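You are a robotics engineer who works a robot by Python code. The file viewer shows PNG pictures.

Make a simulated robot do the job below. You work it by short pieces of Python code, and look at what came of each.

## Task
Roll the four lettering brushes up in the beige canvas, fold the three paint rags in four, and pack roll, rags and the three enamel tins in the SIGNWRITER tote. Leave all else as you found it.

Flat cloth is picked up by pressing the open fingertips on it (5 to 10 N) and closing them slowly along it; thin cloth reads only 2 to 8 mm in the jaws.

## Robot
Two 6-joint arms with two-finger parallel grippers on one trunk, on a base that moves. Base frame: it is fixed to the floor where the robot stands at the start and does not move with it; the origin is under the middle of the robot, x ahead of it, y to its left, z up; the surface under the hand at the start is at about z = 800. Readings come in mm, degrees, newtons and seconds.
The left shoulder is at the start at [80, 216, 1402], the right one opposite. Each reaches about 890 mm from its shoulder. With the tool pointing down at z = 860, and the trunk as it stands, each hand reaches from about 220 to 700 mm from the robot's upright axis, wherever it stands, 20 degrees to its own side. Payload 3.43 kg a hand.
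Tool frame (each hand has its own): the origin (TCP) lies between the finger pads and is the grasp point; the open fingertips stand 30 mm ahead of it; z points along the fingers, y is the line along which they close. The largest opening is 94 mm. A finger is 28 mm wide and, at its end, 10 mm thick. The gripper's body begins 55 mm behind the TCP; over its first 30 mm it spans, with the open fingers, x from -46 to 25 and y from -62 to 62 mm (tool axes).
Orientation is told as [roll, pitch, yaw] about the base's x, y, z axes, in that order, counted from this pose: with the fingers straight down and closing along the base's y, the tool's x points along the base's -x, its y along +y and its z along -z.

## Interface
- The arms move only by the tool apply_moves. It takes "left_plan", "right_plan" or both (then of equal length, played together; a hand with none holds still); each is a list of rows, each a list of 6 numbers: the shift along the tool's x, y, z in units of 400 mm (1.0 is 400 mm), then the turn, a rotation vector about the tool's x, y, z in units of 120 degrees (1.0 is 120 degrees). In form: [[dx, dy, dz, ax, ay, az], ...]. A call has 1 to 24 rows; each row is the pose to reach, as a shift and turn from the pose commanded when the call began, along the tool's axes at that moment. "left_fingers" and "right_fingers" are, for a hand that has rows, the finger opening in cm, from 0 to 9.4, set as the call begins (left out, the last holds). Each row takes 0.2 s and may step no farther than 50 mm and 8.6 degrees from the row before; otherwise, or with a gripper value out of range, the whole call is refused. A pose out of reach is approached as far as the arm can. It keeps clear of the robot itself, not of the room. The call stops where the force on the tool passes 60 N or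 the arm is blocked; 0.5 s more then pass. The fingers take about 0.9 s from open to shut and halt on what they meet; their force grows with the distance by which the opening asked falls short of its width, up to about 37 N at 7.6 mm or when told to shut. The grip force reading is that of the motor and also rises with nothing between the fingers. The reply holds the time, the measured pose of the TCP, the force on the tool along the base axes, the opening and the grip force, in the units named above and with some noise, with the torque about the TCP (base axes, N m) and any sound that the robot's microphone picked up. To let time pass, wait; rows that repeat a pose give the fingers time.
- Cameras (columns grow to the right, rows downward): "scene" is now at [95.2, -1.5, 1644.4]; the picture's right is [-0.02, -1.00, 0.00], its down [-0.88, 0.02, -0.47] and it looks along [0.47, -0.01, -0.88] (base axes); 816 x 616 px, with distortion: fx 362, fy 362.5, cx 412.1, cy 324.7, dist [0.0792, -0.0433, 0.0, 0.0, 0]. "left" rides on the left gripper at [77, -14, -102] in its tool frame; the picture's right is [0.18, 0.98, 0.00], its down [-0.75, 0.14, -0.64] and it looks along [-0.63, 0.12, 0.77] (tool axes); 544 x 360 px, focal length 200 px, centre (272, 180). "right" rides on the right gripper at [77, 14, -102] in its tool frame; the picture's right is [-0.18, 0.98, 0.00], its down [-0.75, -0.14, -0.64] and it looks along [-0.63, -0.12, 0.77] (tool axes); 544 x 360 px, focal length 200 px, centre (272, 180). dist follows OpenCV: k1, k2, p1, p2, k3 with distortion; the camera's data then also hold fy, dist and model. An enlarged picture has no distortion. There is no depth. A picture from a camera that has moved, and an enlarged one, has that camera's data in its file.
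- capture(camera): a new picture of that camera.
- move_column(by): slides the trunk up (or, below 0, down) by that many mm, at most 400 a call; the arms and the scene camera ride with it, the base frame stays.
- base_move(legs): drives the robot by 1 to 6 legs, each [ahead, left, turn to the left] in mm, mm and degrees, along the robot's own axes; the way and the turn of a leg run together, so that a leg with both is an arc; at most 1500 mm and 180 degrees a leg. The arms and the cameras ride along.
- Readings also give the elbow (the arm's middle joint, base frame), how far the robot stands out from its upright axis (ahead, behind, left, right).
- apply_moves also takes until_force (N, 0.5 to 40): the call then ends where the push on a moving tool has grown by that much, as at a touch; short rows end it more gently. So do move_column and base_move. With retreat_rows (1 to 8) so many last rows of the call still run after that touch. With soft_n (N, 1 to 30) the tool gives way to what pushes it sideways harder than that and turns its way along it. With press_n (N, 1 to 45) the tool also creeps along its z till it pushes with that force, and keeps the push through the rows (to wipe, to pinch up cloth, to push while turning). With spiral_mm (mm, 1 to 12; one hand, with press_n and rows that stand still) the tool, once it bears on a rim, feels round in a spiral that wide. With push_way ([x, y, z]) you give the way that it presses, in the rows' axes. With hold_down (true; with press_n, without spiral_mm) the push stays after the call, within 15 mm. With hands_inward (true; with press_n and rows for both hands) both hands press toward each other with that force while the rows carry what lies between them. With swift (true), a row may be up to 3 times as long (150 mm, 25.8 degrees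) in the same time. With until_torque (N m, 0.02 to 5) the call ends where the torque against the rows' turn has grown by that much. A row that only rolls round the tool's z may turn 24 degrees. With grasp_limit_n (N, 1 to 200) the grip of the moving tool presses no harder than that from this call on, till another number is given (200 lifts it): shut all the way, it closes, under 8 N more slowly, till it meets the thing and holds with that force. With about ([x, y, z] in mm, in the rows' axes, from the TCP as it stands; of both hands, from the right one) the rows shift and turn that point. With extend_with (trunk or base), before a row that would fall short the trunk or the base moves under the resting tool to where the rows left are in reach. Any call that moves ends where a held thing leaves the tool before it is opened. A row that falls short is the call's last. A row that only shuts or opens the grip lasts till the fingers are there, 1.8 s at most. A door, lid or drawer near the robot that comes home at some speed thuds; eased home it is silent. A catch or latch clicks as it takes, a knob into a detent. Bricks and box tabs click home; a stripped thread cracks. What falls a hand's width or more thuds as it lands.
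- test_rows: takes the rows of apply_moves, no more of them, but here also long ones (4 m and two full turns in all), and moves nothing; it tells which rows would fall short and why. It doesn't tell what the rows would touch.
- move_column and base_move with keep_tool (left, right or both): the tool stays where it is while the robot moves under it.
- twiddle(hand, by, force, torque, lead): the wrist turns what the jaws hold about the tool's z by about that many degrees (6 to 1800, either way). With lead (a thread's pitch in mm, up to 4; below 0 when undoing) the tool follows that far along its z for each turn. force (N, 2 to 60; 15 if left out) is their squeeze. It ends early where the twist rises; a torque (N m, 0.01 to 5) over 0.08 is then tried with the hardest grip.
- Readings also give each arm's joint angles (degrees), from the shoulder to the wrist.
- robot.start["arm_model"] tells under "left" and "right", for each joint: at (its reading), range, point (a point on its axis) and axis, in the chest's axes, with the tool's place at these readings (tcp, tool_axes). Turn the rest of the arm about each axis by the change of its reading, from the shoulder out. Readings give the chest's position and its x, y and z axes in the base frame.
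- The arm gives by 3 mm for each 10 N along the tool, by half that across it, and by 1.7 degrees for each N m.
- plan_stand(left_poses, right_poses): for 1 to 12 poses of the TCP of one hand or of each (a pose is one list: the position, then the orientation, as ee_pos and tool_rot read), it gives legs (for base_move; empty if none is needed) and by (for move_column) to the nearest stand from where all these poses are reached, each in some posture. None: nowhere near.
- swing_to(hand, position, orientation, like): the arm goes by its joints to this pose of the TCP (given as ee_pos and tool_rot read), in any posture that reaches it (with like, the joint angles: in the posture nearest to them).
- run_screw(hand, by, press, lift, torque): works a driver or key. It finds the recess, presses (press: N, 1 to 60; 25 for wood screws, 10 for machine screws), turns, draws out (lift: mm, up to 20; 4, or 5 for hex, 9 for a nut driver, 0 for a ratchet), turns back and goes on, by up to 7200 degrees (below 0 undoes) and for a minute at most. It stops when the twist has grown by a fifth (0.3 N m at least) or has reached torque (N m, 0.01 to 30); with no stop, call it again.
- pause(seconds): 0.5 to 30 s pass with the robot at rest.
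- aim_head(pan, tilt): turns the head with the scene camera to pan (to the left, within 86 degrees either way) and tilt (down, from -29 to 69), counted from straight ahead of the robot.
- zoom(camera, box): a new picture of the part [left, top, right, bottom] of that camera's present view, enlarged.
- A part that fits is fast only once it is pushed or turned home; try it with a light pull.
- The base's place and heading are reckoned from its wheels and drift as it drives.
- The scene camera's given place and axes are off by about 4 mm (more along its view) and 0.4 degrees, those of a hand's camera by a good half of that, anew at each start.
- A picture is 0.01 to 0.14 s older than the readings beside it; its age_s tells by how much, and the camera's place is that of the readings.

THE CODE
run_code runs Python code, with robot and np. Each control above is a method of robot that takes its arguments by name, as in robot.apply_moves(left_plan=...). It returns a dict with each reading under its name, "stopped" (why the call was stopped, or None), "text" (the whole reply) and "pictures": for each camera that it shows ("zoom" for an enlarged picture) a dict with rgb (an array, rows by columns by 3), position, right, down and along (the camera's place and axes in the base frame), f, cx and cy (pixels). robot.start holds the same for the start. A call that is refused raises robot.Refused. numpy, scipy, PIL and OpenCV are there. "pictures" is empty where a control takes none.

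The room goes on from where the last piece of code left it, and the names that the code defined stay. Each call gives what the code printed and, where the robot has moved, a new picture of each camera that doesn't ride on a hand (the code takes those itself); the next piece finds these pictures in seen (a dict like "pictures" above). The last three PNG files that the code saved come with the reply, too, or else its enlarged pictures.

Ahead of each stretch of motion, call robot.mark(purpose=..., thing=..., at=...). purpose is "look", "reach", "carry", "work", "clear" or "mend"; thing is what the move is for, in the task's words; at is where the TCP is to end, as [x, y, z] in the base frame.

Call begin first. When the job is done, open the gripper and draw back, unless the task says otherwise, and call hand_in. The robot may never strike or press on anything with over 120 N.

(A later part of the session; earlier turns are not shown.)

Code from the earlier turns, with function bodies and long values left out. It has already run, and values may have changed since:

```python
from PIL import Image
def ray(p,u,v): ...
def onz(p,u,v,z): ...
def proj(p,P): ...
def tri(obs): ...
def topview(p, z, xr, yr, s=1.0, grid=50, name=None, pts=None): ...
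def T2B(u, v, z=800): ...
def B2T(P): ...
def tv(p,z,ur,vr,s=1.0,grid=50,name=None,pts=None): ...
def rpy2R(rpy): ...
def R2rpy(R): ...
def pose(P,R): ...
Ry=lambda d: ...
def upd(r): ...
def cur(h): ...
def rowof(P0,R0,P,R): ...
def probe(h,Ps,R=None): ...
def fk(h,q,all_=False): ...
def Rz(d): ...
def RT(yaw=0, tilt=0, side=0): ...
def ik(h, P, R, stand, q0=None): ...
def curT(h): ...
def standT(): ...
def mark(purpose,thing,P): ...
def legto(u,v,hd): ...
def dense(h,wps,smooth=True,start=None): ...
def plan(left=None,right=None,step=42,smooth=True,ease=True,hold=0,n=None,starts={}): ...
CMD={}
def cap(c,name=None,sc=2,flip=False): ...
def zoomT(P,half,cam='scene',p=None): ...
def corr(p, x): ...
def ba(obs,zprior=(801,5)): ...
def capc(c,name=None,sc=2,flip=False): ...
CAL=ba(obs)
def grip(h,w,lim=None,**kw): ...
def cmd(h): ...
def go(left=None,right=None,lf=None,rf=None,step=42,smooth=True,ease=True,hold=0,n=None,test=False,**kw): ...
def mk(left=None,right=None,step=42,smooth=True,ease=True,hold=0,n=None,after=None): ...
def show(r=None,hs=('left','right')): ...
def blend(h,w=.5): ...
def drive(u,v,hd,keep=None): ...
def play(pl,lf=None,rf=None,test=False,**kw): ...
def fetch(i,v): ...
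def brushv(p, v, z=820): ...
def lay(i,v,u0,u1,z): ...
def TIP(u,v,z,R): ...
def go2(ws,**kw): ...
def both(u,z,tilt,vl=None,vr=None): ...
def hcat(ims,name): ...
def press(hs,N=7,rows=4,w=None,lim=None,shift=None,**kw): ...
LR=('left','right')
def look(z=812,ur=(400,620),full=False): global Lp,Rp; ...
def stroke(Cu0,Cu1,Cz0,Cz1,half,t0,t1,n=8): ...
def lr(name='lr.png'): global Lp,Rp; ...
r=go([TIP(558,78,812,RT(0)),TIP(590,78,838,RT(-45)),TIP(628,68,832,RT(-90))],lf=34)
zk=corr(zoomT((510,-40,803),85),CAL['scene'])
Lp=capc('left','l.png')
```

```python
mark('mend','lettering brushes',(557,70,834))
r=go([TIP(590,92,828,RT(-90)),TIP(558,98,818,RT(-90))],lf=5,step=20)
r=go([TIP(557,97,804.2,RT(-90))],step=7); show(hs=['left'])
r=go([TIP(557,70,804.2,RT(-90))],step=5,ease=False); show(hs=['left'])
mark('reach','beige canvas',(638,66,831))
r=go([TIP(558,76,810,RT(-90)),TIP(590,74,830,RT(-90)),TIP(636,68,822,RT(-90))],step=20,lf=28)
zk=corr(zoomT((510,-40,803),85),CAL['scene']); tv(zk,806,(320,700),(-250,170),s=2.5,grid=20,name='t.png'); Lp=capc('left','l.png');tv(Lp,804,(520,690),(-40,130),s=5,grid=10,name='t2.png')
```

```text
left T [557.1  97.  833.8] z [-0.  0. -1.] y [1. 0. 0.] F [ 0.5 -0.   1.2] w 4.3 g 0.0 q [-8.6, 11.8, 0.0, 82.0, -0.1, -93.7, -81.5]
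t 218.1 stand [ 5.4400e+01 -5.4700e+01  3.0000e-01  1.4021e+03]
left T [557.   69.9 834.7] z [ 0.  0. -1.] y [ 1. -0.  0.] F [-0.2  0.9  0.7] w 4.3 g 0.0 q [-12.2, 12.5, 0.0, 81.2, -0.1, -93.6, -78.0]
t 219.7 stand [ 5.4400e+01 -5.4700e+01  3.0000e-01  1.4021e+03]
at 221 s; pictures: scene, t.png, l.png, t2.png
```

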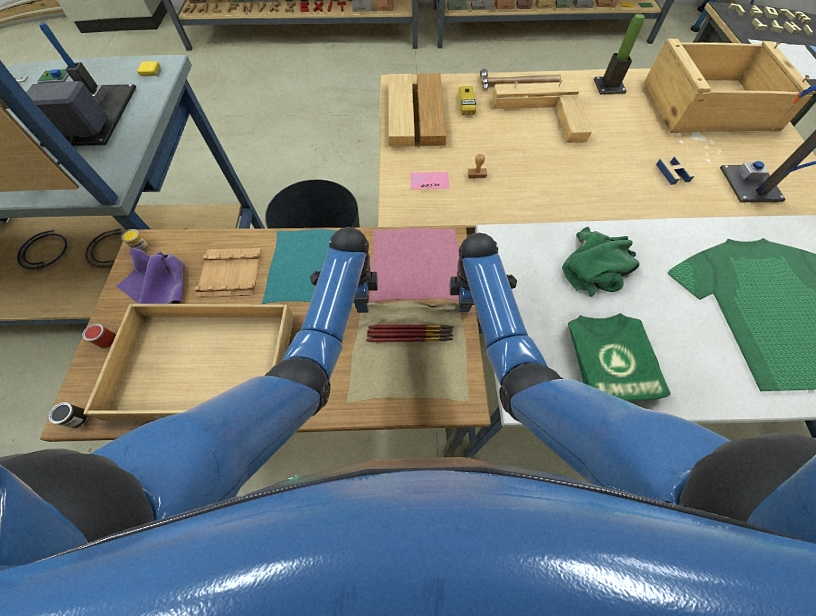

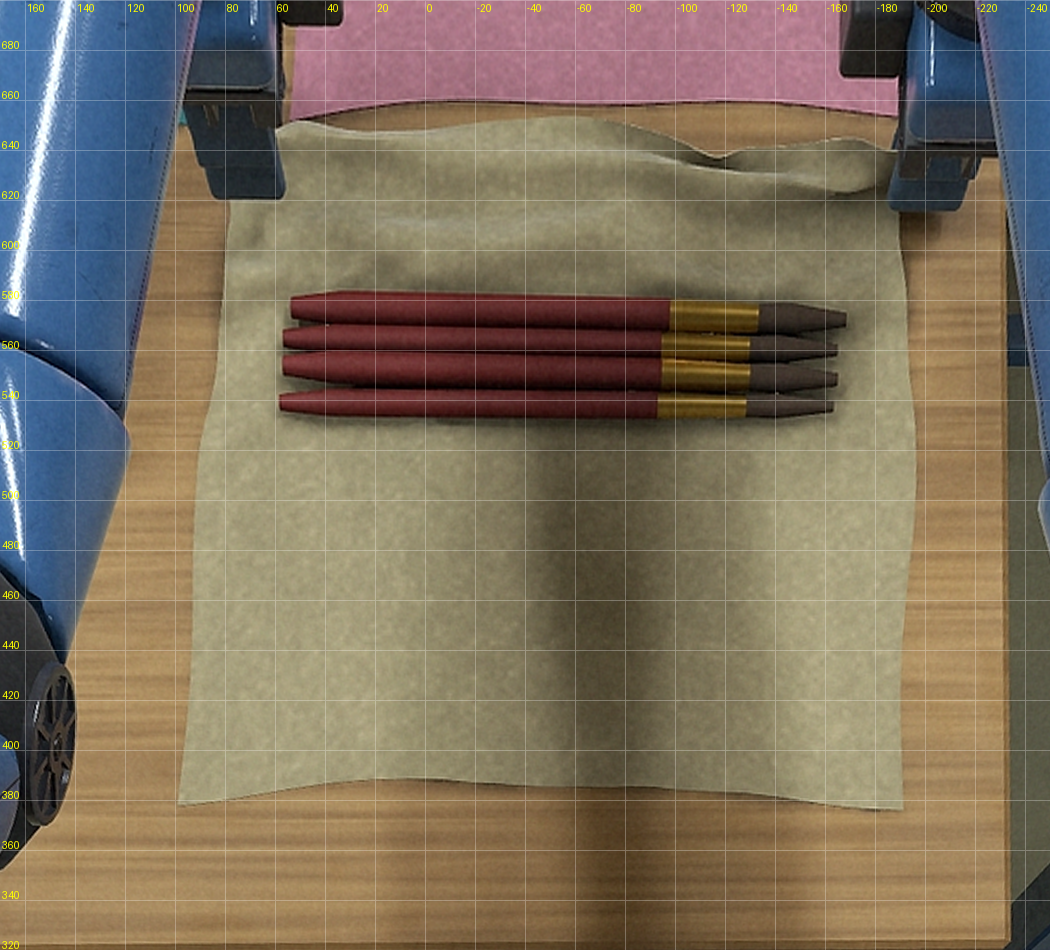

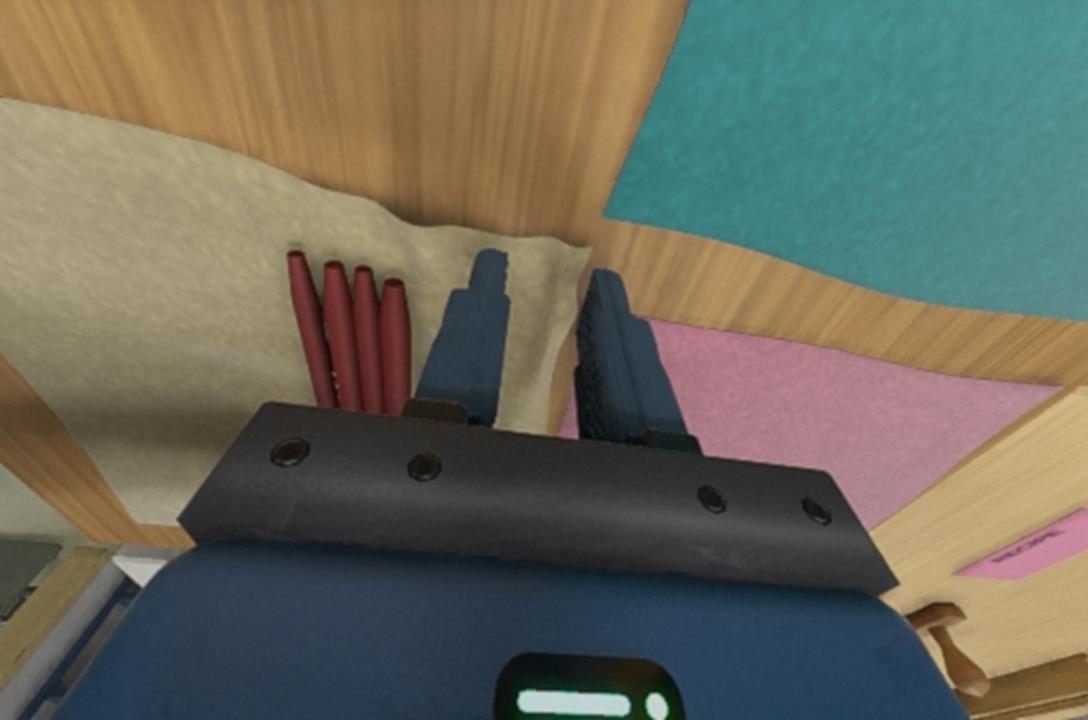

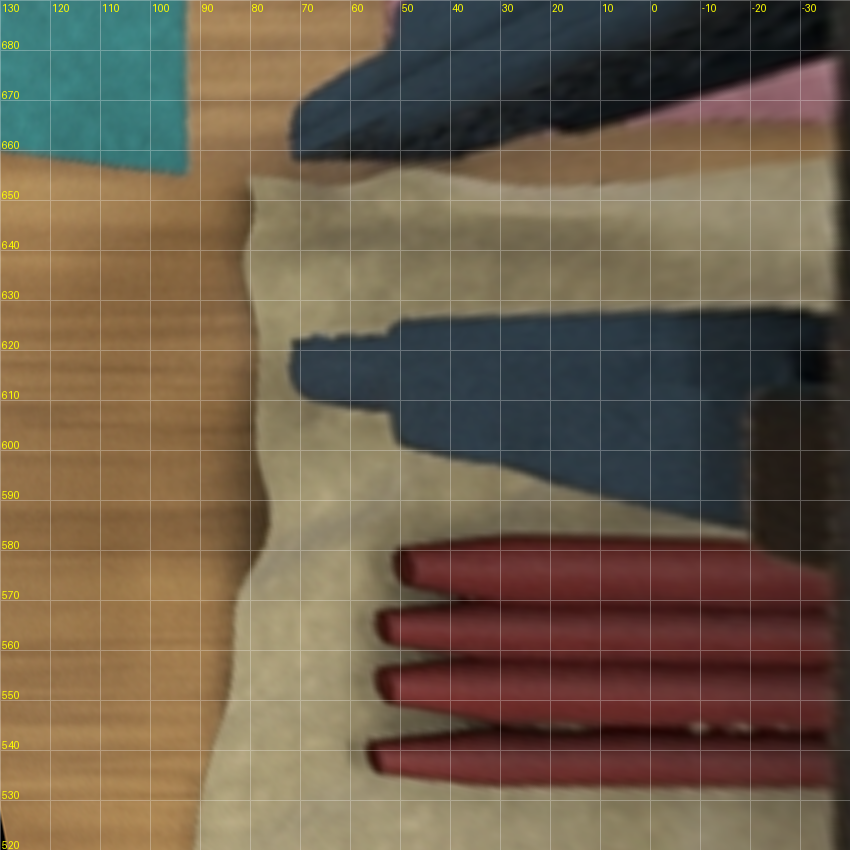

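```python
r=go([TIP(645,72,812,RT(-90)),TIP(645,72,804,RT(-90))],step=8,lf=23)
r=go([TIP(645,72,799.6,RT(-90))],n=2,ease=False); show(hs=['left'])
r=grip('left',0,7); show(hs=['left'])
CMD['left']=None
mark('work','beige canvas',(600,70,890))
r=go([TIP(640,72,820,RT(-90)),TIP(618,72,848,RT(-90,10))],[TIP(622,-197,824,RT(90)),TIP(610,-195,845,RT(90,10))],step=14); show()
zk=zoomT((560,-55,803),70); Image.fromarray(zk['rgb']).save('z.png'); lr()
```

```text
left T [645.   71.7 831.1] z [-0.  0. -1.] y [1. 0. 0.] F [-0.2 -0.5  4.6] w 23.4 g 0.8 q [-10.0, 29.0, 0.0, 55.5, -0.1, -84.5, -80.1]
t 223.0 stand [ 5.4400e+01 -5.4700e+01  3.0000e-01  1.4022e+03]
left T [645.1  71.9 831. ] z [-0.01 -0.   -1.  ] y [ 1.   -0.   -0.01] F [ 0.7 -0.1  5.9] w 1.9 g 27.0 q [-9.8, 29.2, 0.0, 55.2, 0.2, -84.6, -80.3]
t 224.5 stand [ 5.4400e+01 -5.4700e+01  3.0000e-01  1.4021e+03]
left T [611.8  72.5 876.2] z [ 0.18  0.   -0.98] y [0.98 0.   0.18] F [0.4 0.9 1.5] w 2.2 g 8.6 q [-11.3, 15.6, 0.0, 83.8, -2.0, -89.5, -79.0]
right T [ 605.1 -195.1  874.7] z [ 0.17 -0.   -0.99] y [-0.99  0.   -0.17] F [ 0.1 -0.2 -0.1] w 1.8 g 7.6 q [-9.8, 14.1, 0.0, 85.7, -1.9, -90.1, -80.1]
t 226.2 stand [ 5.4300e+01 -5.4700e+01  3.0000e-01  1.4021e+03]
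at 226 s; pictures: scene, z.png, lr.png
```

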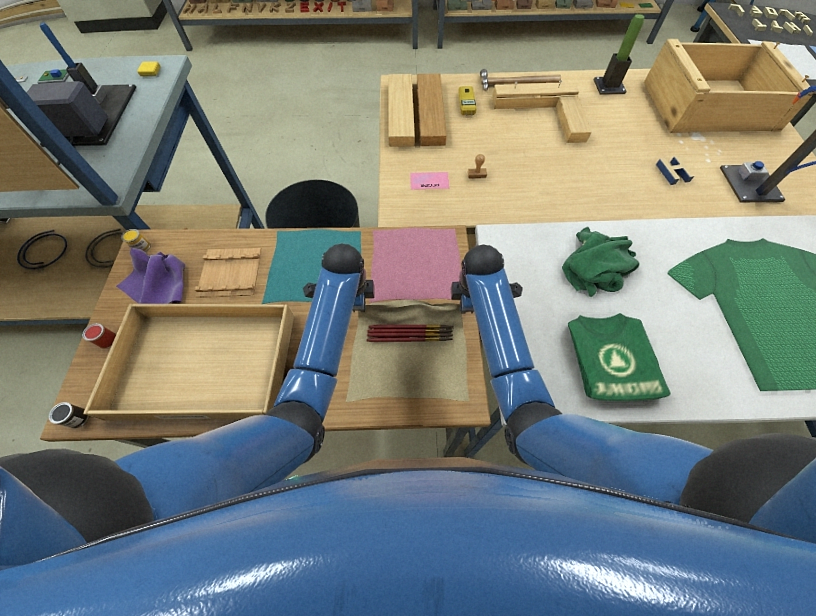

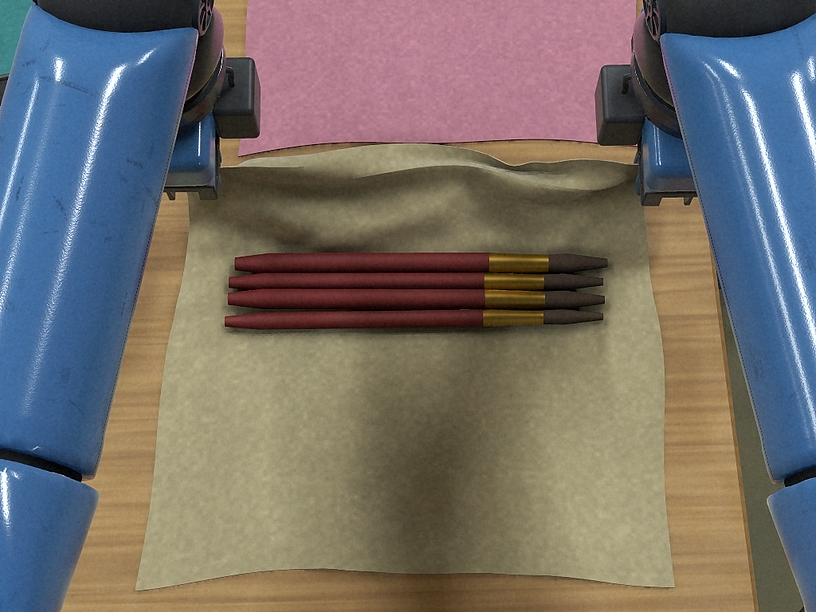

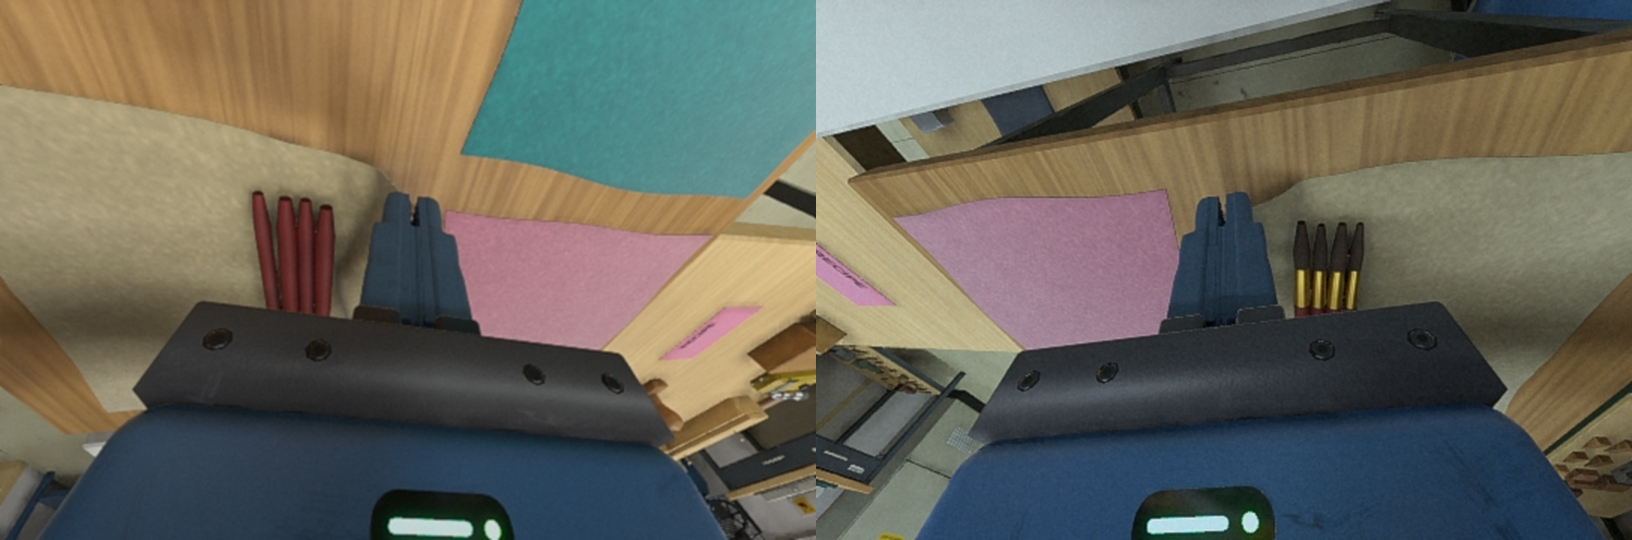

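```python
VL,VR=73,-196
mark('work','beige canvas',(506,VL,840))
r=go2([both(582,860,28),both(552,850,46),both(534,832,56),both(528,822,56)],step=20); show()
zk=zoomT((540,-55,803),70); Image.fromarray(zk['rgb']).save('z.png'); lr()
```

```text
left T [502.8  72.6 837.9] z [ 0.83 -0.   -0.55] y [ 0.55 -0.    0.83] F [-0.6  1.4  2.5] w 2.2 g 8.3 q [-23.5, -19.6, 0.0, 98.7, -39.1, -31.0, -41.9]
right T [ 502.7 -195.9  837.6] z [ 0.83  0.   -0.56] y [-0.56 -0.   -0.83] F [-1.8  0.3  1.9] w 1.8 g 8.0 q [-20.5, -20.4, 0.0, 99.3, -36.2, -29.5, -45.9]
t 229.5 stand [ 5.4400e+01 -5.4700e+01  3.0000e-01  1.4021e+03]
at 229 s; pictures: scene, z.png, lr.png
```

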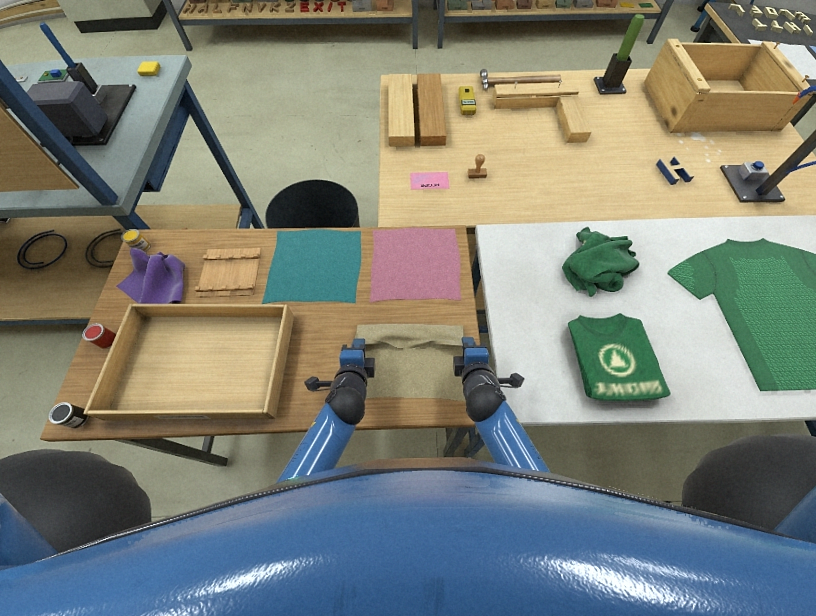

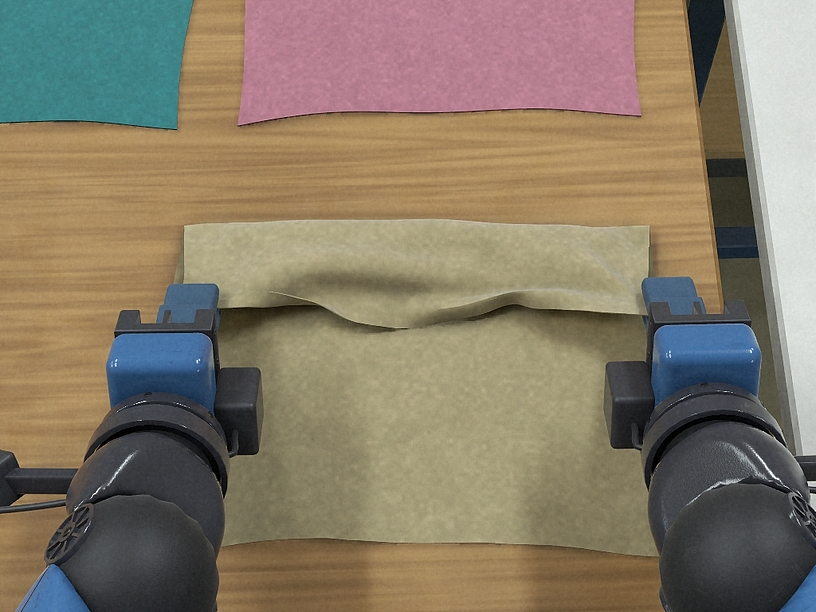

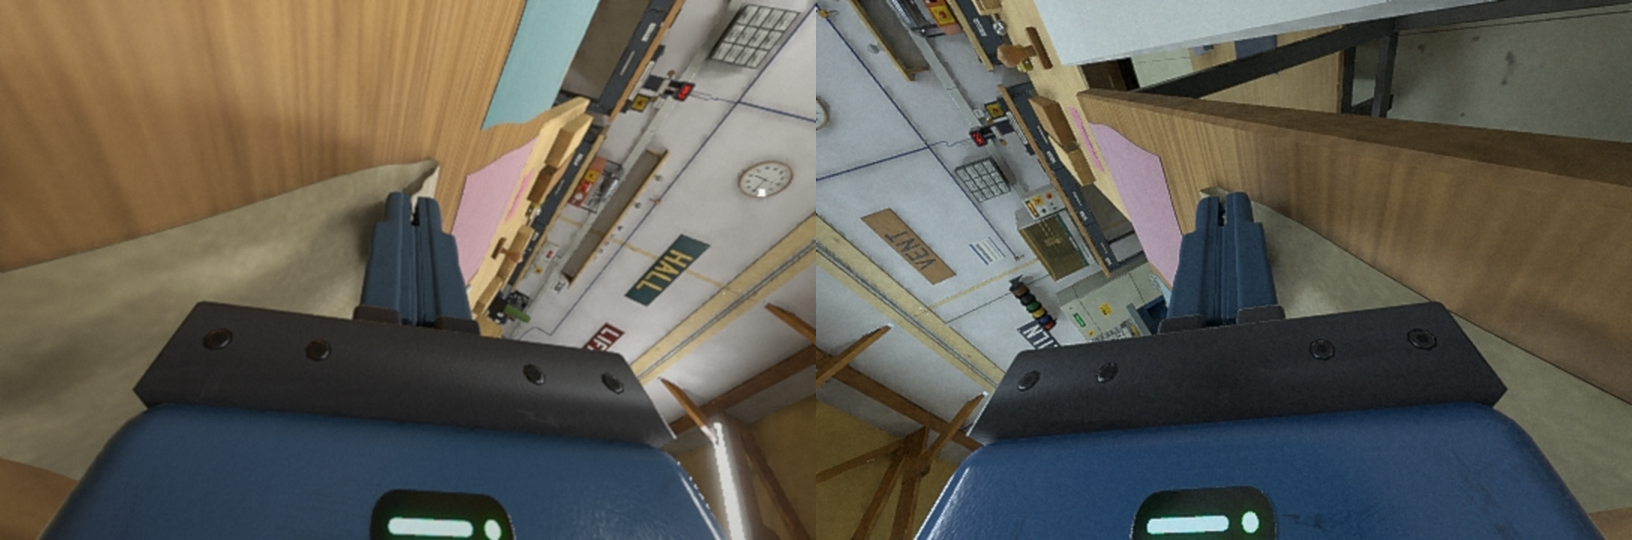

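```python
mark('clear','beige canvas',(480,VL,865))
r=go2([both(526,823,56)],lf=14,rf=14,n=1,hold=2)
mark('reach','beige canvas',(397,45,831))
VL,VR=45,-140
ws=[both(500,836,50,73,-196),both(450,845,25,60,-170),both(400,830,0),both(397,815,0)]
go2(ws,test=True)
r=go2(ws,lf=26,rf=26,step=32); show()
look(802,(330,600)); zk=zoomT((500,-55,803),70); Image.fromarray(zk['rgb']).save('z.png')
```

```text
test 9 every row is in reach
left T [396.6  45.2 845.1] z [-0.  0. -1.] y [ 1.  0. -0.] F [-0.1 -0.3  1.4] w 26.2 g 0.1 q [-23.6, -10.6, 0.0, 109.2, -0.1, -98.8, -66.5]
right T [ 396.5 -140.   845.2] z [-0.  0. -1.] y [-1.  0.  0.] F [-0.7 -1.8 -1. ] w 25.8 g 0.1 q [-26.3, -9.7, 0.0, 108.4, 0.1, -98.7, -63.4]
t 232.8 stand [ 5.4400e+01 -5.4700e+01  3.0000e-01  1.4022e+03]
at 233 s; pictures: scene, lr.png, t.png, z.png
```

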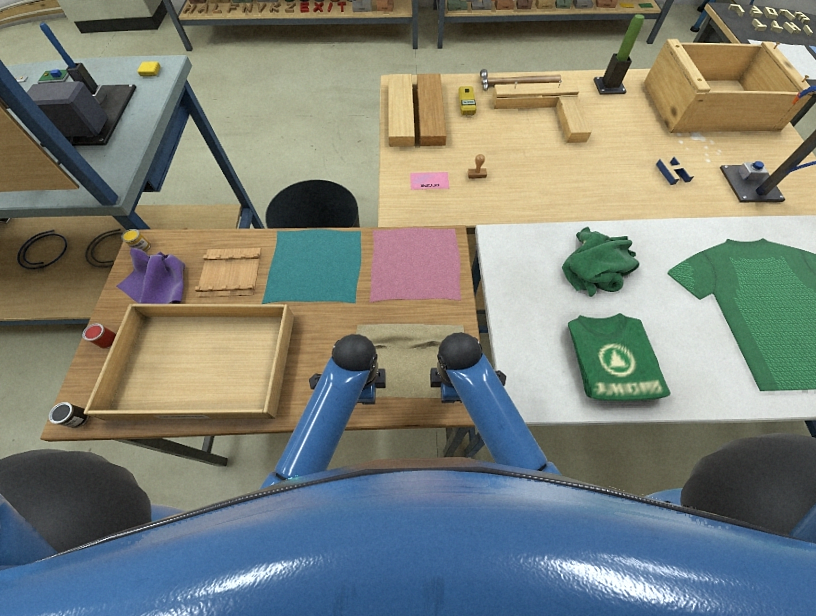

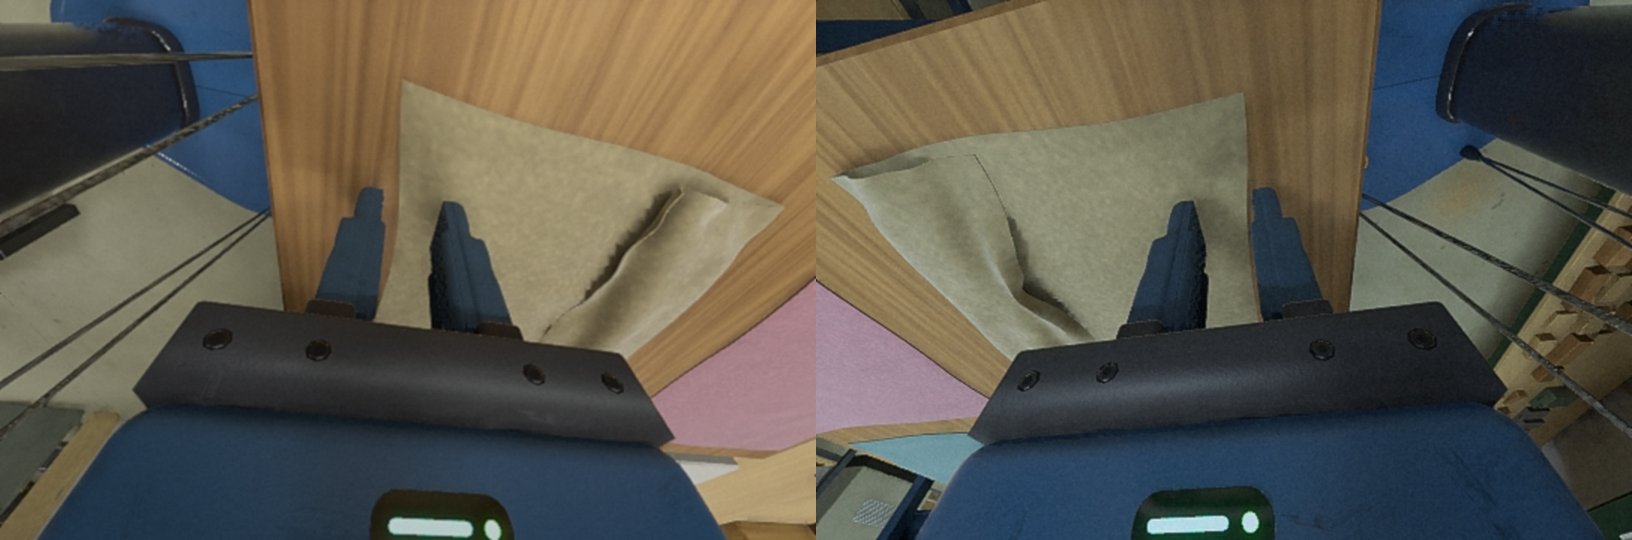

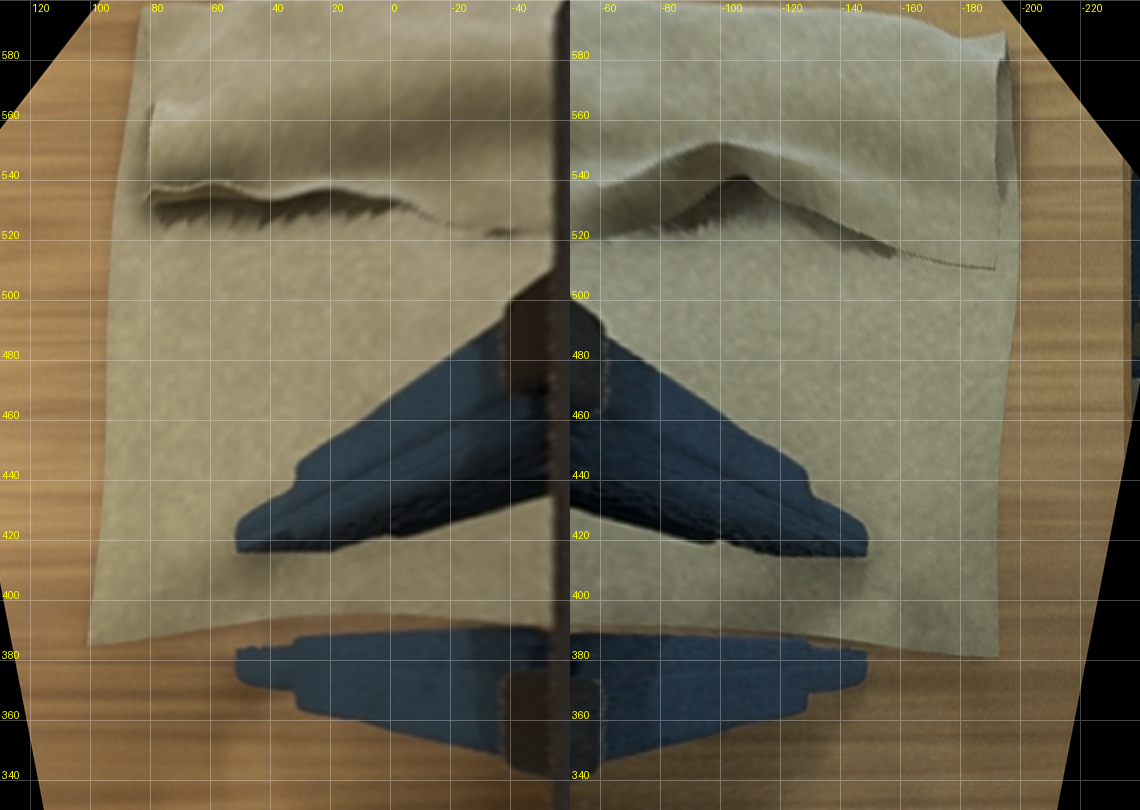

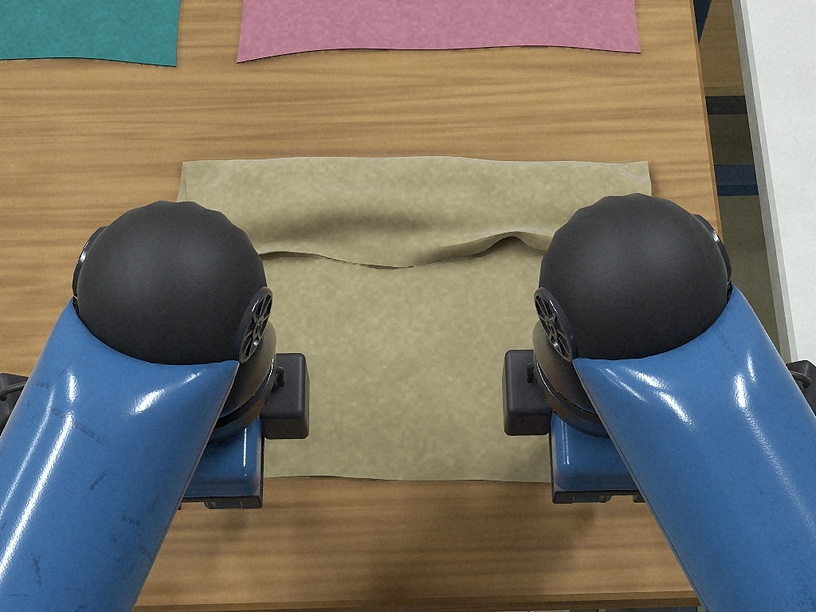

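```python
def down(L=None,R=None,z=799.6):
    # last millimetres onto the table, by position (about 5 N)
    f=lambda w:[TIP(w[0],w[1],805,w[2]),TIP(w[0],w[1],z,w[2])] if w else None
    return go(f(L),f(R),step=6,ease=False,smooth=False)
mark('work','beige canvas',(404,VL,831))
r=down((404,VL,RT(-90)),(397,VR,RT(90))); show()
r=grip(LR,0,7); show(); CMD.clear()
r=go([TIP(406,VL,818,RT(-90)),TIP(425,VL,858,RT(-90))],[TIP(399,VR,818,RT(90)),TIP(420,VR,858,RT(90))],step=16); show()
lr(); zk=zoomT((500,-55,803),70); Image.fromarray(zk['rgb']).save('z.png')
```

```text
left T [404.8  45.2 831. ] z [-0.  0. -1.] y [ 1.  0. -0.] F [1.8 2.  6.1] w 26.2 g 0.0 q [-23.0, -9.5, 0.0, 105.6, -0.1, -96.2, -67.1]
right T [ 397.9 -139.8  831. ] z [ 0.  0. -1.] y [-1.  0.  0.] F [-1.9 -3.2  6.2] w 25.8 g 0.1 q [-26.2, -9.6, 0.0, 105.8, 0.1, -96.1, -63.5]
t 233.6 stand [ 5.4400e+01 -5.4700e+01  3.0000e-01  1.4023e+03]
left T [404.2  44.9 831.2] z [ 0.  0. -1.] y [1. 0. 0.] F [0.8 1.2 5.4] w 2.2 g 5.0 q [-23.1, -9.6, 0.0, 105.8, -0.1, -96.2, -66.9]
right T [ 397.6 -139.8  831. ] z [ 0.01 -0.   -1.  ] y [-1.    0.   -0.01] F [-0.1 -2.2  3.1] w 2.1 g 15.7 q [-26.4, -9.8, 0.0, 105.9, -0.2, -95.9, -63.2]
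t 235.4 stand [ 5.4400e+01 -5.4700e+01  3.0000e-01  1.4021e+03]
left T [425.2  45.1 886.6] z [-0.  0. -1.] y [1. 0. 0.] F [-0.6 -0.9  2.7] w 2.1 g 4.3 q [-21.6, -5.9, 0.0, 112.2, -0.1, -106.4, -68.5]
right T [ 420.8 -139.9  886.9] z [-0.01 -0.   -1.  ] y [-1.   -0.01  0.01] F [-0.3 -0.1 -1.3] w 2.1 g 15.7 q [-24.3, -5.5, 0.0, 111.9, 0.1, -106.7, -65.8]
t 237.0 stand [ 5.4400e+01 -5.4700e+01  3.0000e-01  1.4021e+03]
at 237 s; pictures: scene, lr.png, z.png
```

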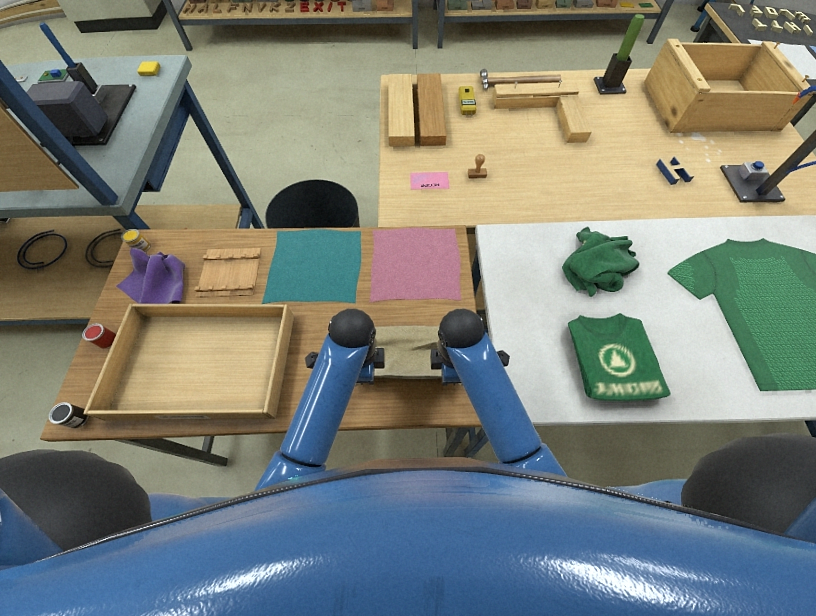

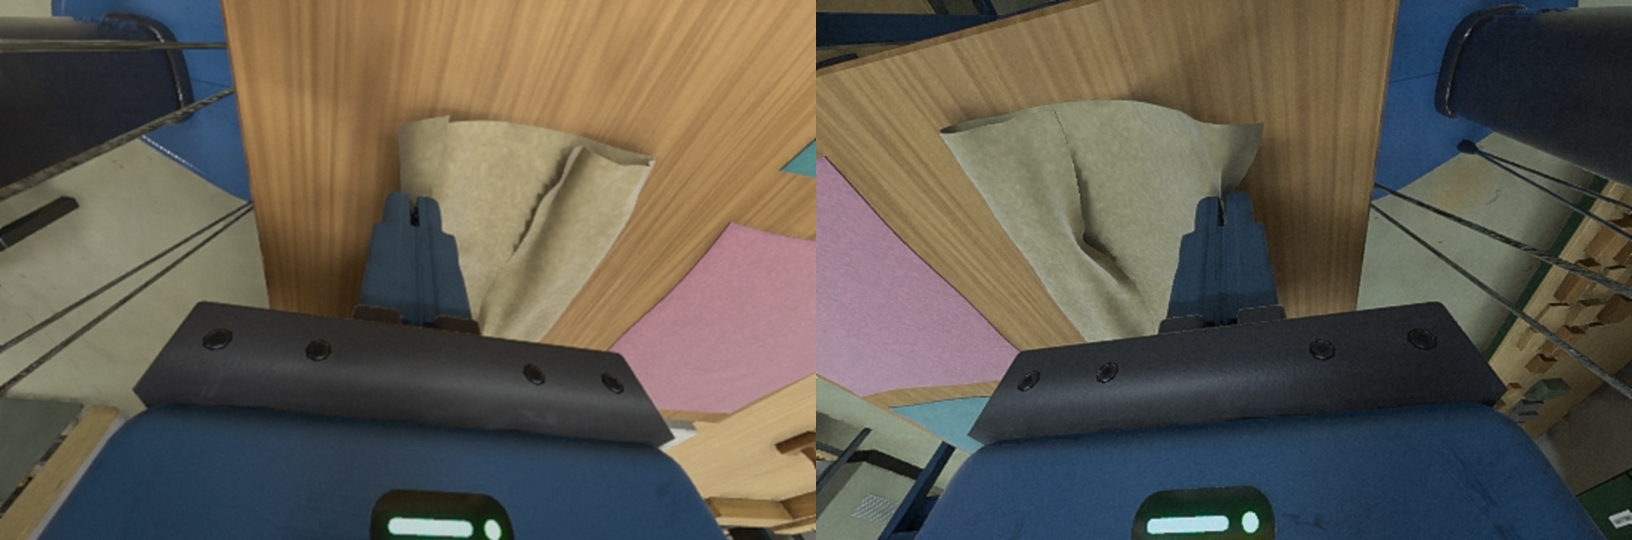

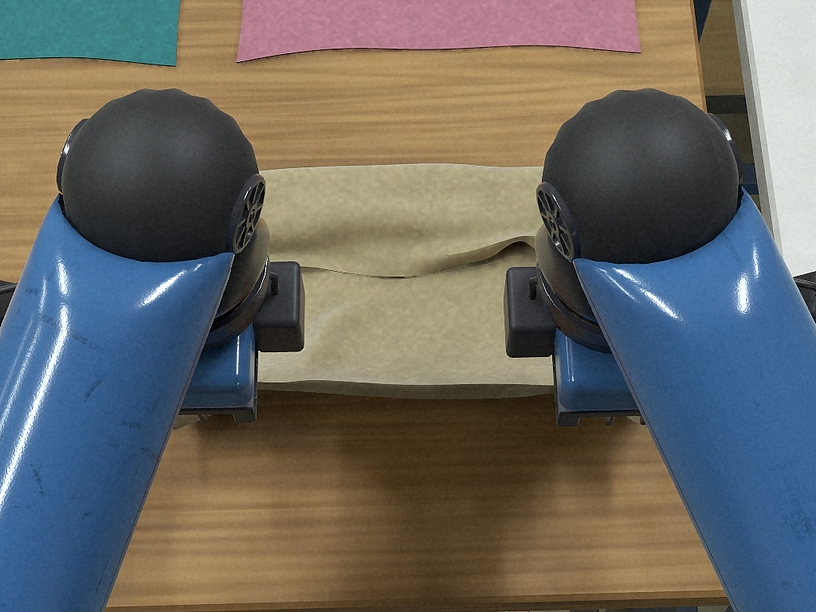

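```python
mark('work','canvas roll',(590,VL,868))
ws=[both(378,835,0),both(400,872,0),both(460,893,0),both(525,885,-5),both(570,860,-10),both(588,842,-12)]
o=go2(ws,test=True)
if 'every row' in o['text']:
    r=go2(ws[:1],step=16,lf=0,rf=0,grasp_limit_n=15); r=go2(ws[1:],step=22); show()
lr(); zk=zoomT((520,-55,803),70); Image.fromarray(zk['rgb']).save('z.png')
```

```text
test 9 every row is in reach
left T [595.1  44.9 870.8] z [-0.21 -0.   -0.98] y [ 0.98  0.   -0.21] F [ 1.  -0.9  3.4] w 1.9 g 14.4 q [-13.0, 27.4, 0.0, 64.6, 2.6, -103.6, -76.9]
right T [ 594.4 -140.7  871.3] z [-0.21 -0.   -0.98] y [-0.98 -0.    0.21] F [-0.8 -0.2 -0.6] w 2.1 g 16.1 q [-14.4, 27.7, 0.0, 64.2, 3.0, -103.4, -75.0]
t 241.1 stand [ 5.4400e+01 -5.4700e+01  3.0000e-01  1.4021e+03]
at 241 s; pictures: scene, lr.png, z.png
```

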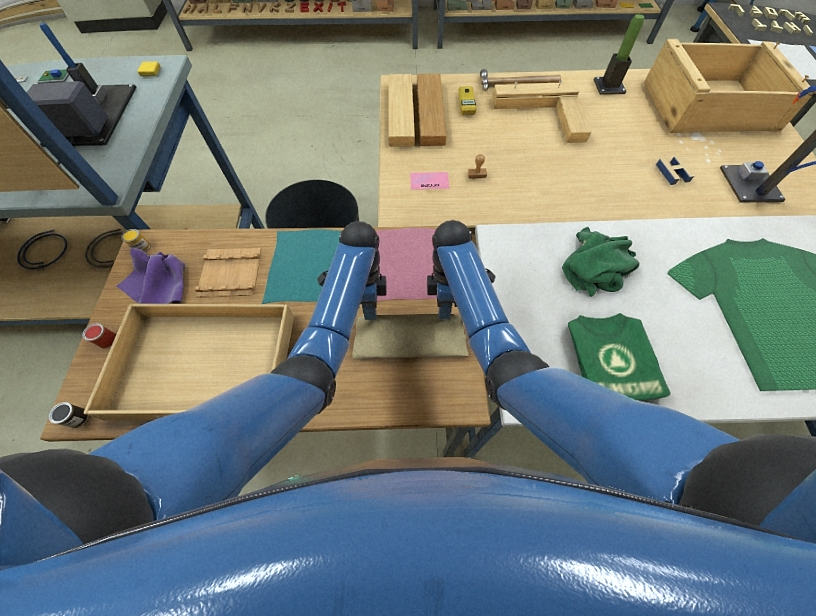

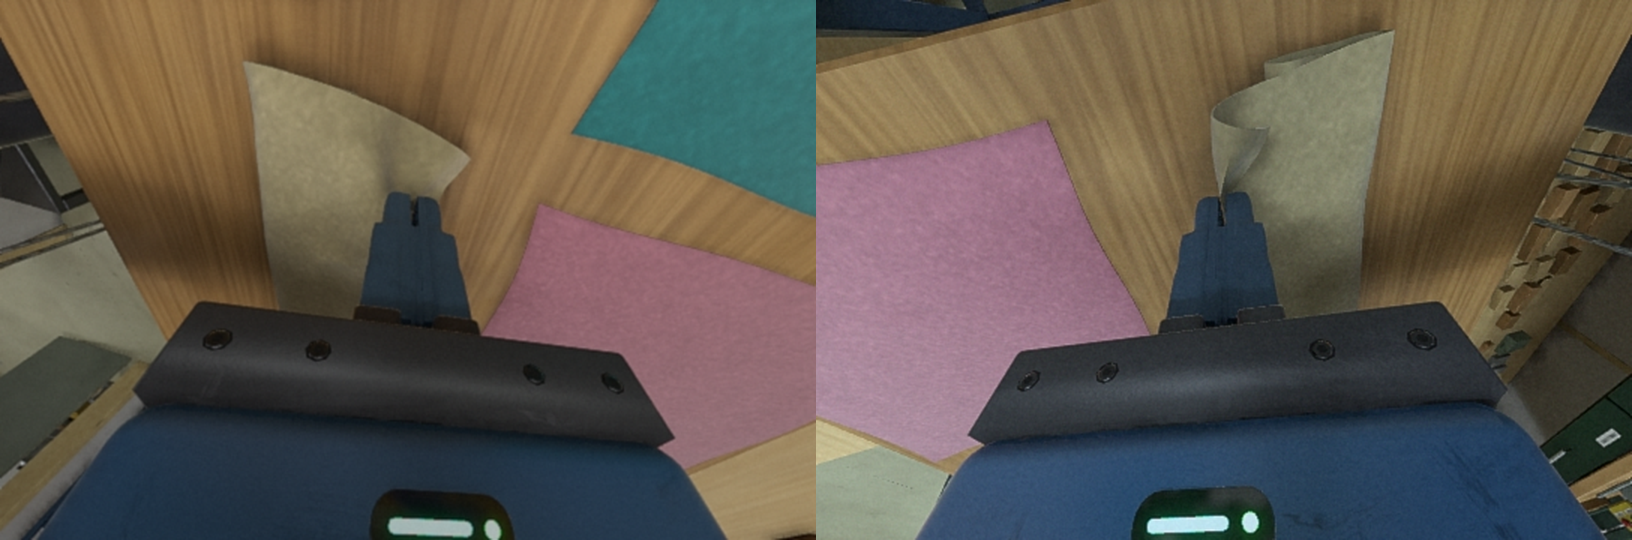

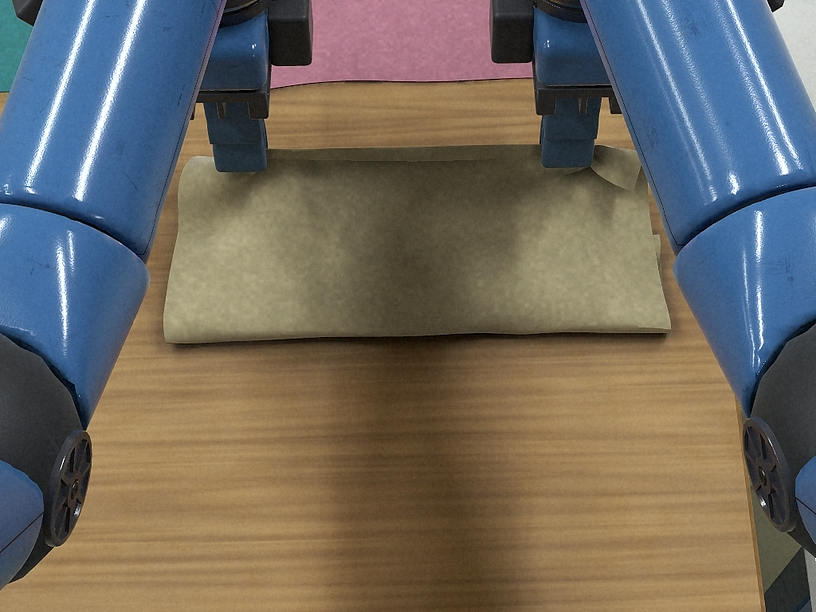

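```python
zc=corr(zk,CAL['scene'])
for n,q in (('foldL',(165,340,812)),('foldM',(420,336,812)),('foldR',(670,330,812)),('innerR',(659,235,812))): print(n,B2T(onz(zc,*q)).round(0))
print('R outer fold',B2T(onz(Rp,(1394-816)/1.5,30/1.5,812)).round(0),'R inner fold',B2T(onz(Rp,(1265-816)/1.5,62/1.5,812)).round(0),'L fold',B2T(onz(Lp,245/1.5,62/1.5,812)).round(0))
```

```text
foldL [487.  89. 812.]
foldM [486. -56. 812.]
foldR [ 487. -198.  812.]
innerR [ 547. -197.  812.]
R outer fold [ 490. -199.  812.] R inner fold [ 553. -200.  812.] L fold [490.  89. 812.]
at 241 s; pictures: none, as the robot has not moved
```

```python
r=go2([both(606,828,-12),both(620,818,-12)],step=9); show()
lr(); zk=zoomT((540,-55,803),70); Image.fromarray(zk['rgb']).save('z.png')
hcat([tv(Lp,812,(460,660),(-60,130),s=3,grid=20),tv(Rp,812,(460,660),(-240,-50),s=3,grid=20)],'t.png')
```

```text
left T [625.7  45.3 846.9] z [-0.21  0.   -0.98] y [ 0.98  0.   -0.21] F [ 0.3 -0.9  1.5] w 1.9 g 14.0 q [-12.3, 35.0, 0.0, 47.4, 2.4, -94.1, -78.0]
right T [ 625.8 -139.8  847.6] z [-0.2  -0.   -0.98] y [-0.98  0.    0.2 ] F [-0.1 -0.4 -1. ] w 2.1 g 15.7 q [-13.7, 35.5, 0.0, 46.6, 2.8, -93.6, -76.2]
t 242.7 stand [ 5.4400e+01 -5.4700e+01  3.0000e-01  1.4021e+03]
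at 244 s; pictures: scene, lr.png, z.png, t.png
```

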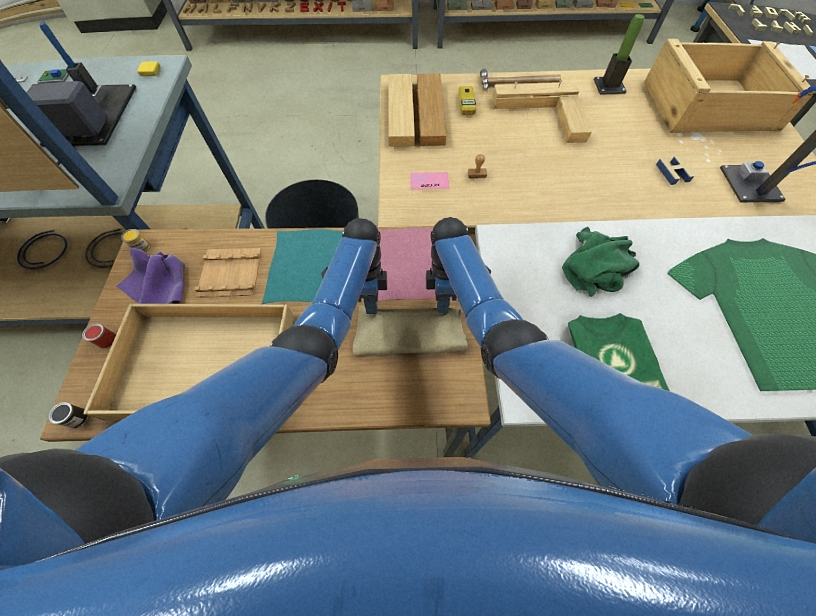

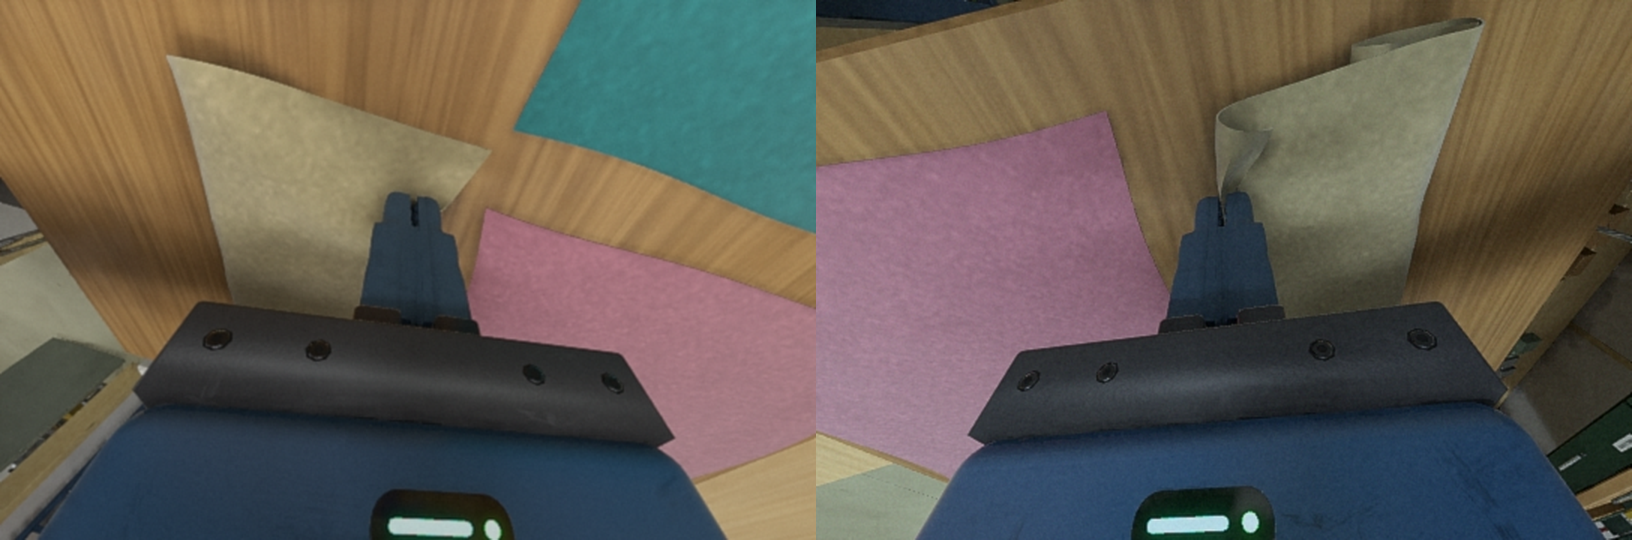

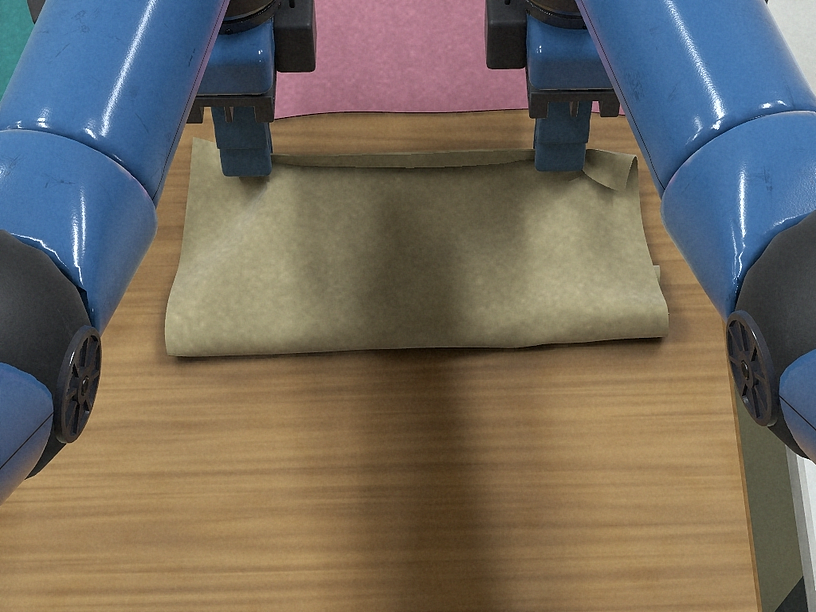

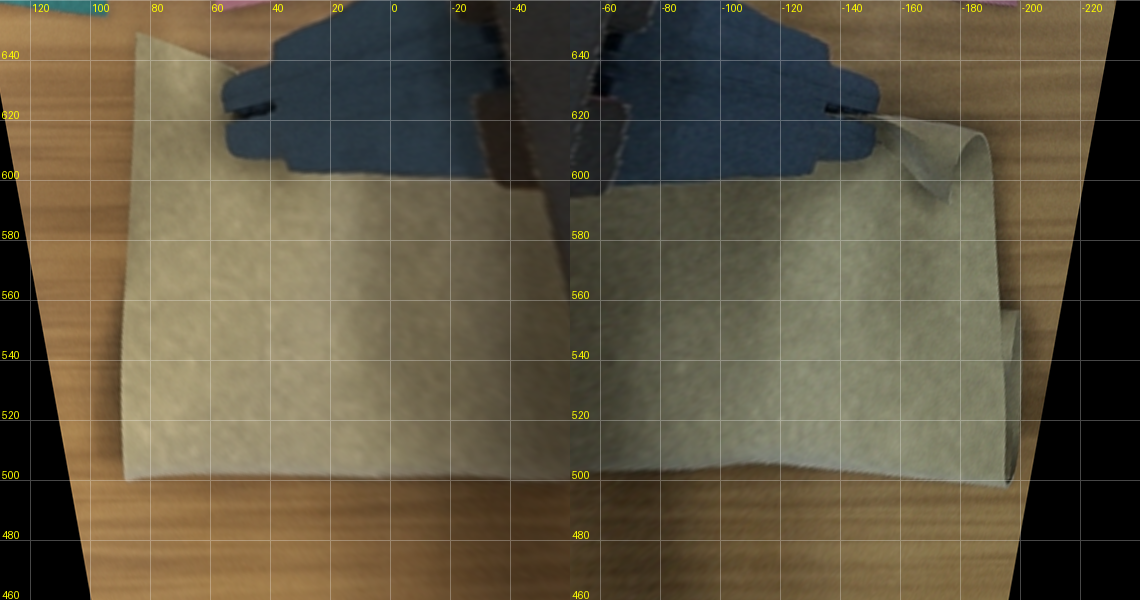

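```python
mark('clear','beige canvas',(645,VL,838))
r=go2([both(622,809,-8)],n=2,ease=False)
r=go2([both(624,808,-4)],lf=18,rf=18,n=1,hold=2)
r=go2([both(645,807,0),both(654,809,0),both(650,826,0)],step=10)
VL,VR=36,-86
mark('work','canvas roll',(547,VL,850))
ws=[both(600,846,0,40,-110),both(548,838,0)]
o=go2(ws,test=True)
if 'every row' in o['text']: r=go2(ws,lf=3,rf=3,grasp_limit_n=200,step=25); show()
look(815,(460,680)); zk=zoomT((540,-55,803),70); Image.fromarray(zk['rgb']).save('z.png')
```

```text
test 3 every row is in reach
left T [548.5  35.6 867.3] z [-0. -0. -1.] y [ 1. -0. -0.] F [1.3 0.5 1.6] w 3.8 g 0.1 q [-16.7, 12.6, 0.0, 86.9, 0.2, -99.6, -73.5]
right T [548.4 -85.5 868.2] z [ 0.  0. -1.] y [-1.  0. -0.] F [-0.5 -1.1 -0.4] w 2.1 g 0.1 q [-24.0, 15.8, 0.0, 82.7, 0.0, -98.3, -65.8]
t 249.2 stand [ 5.4400e+01 -5.4700e+01  3.0000e-01  1.4021e+03]
at 249 s; pictures: scene, lr.png, t.png, z.png
```

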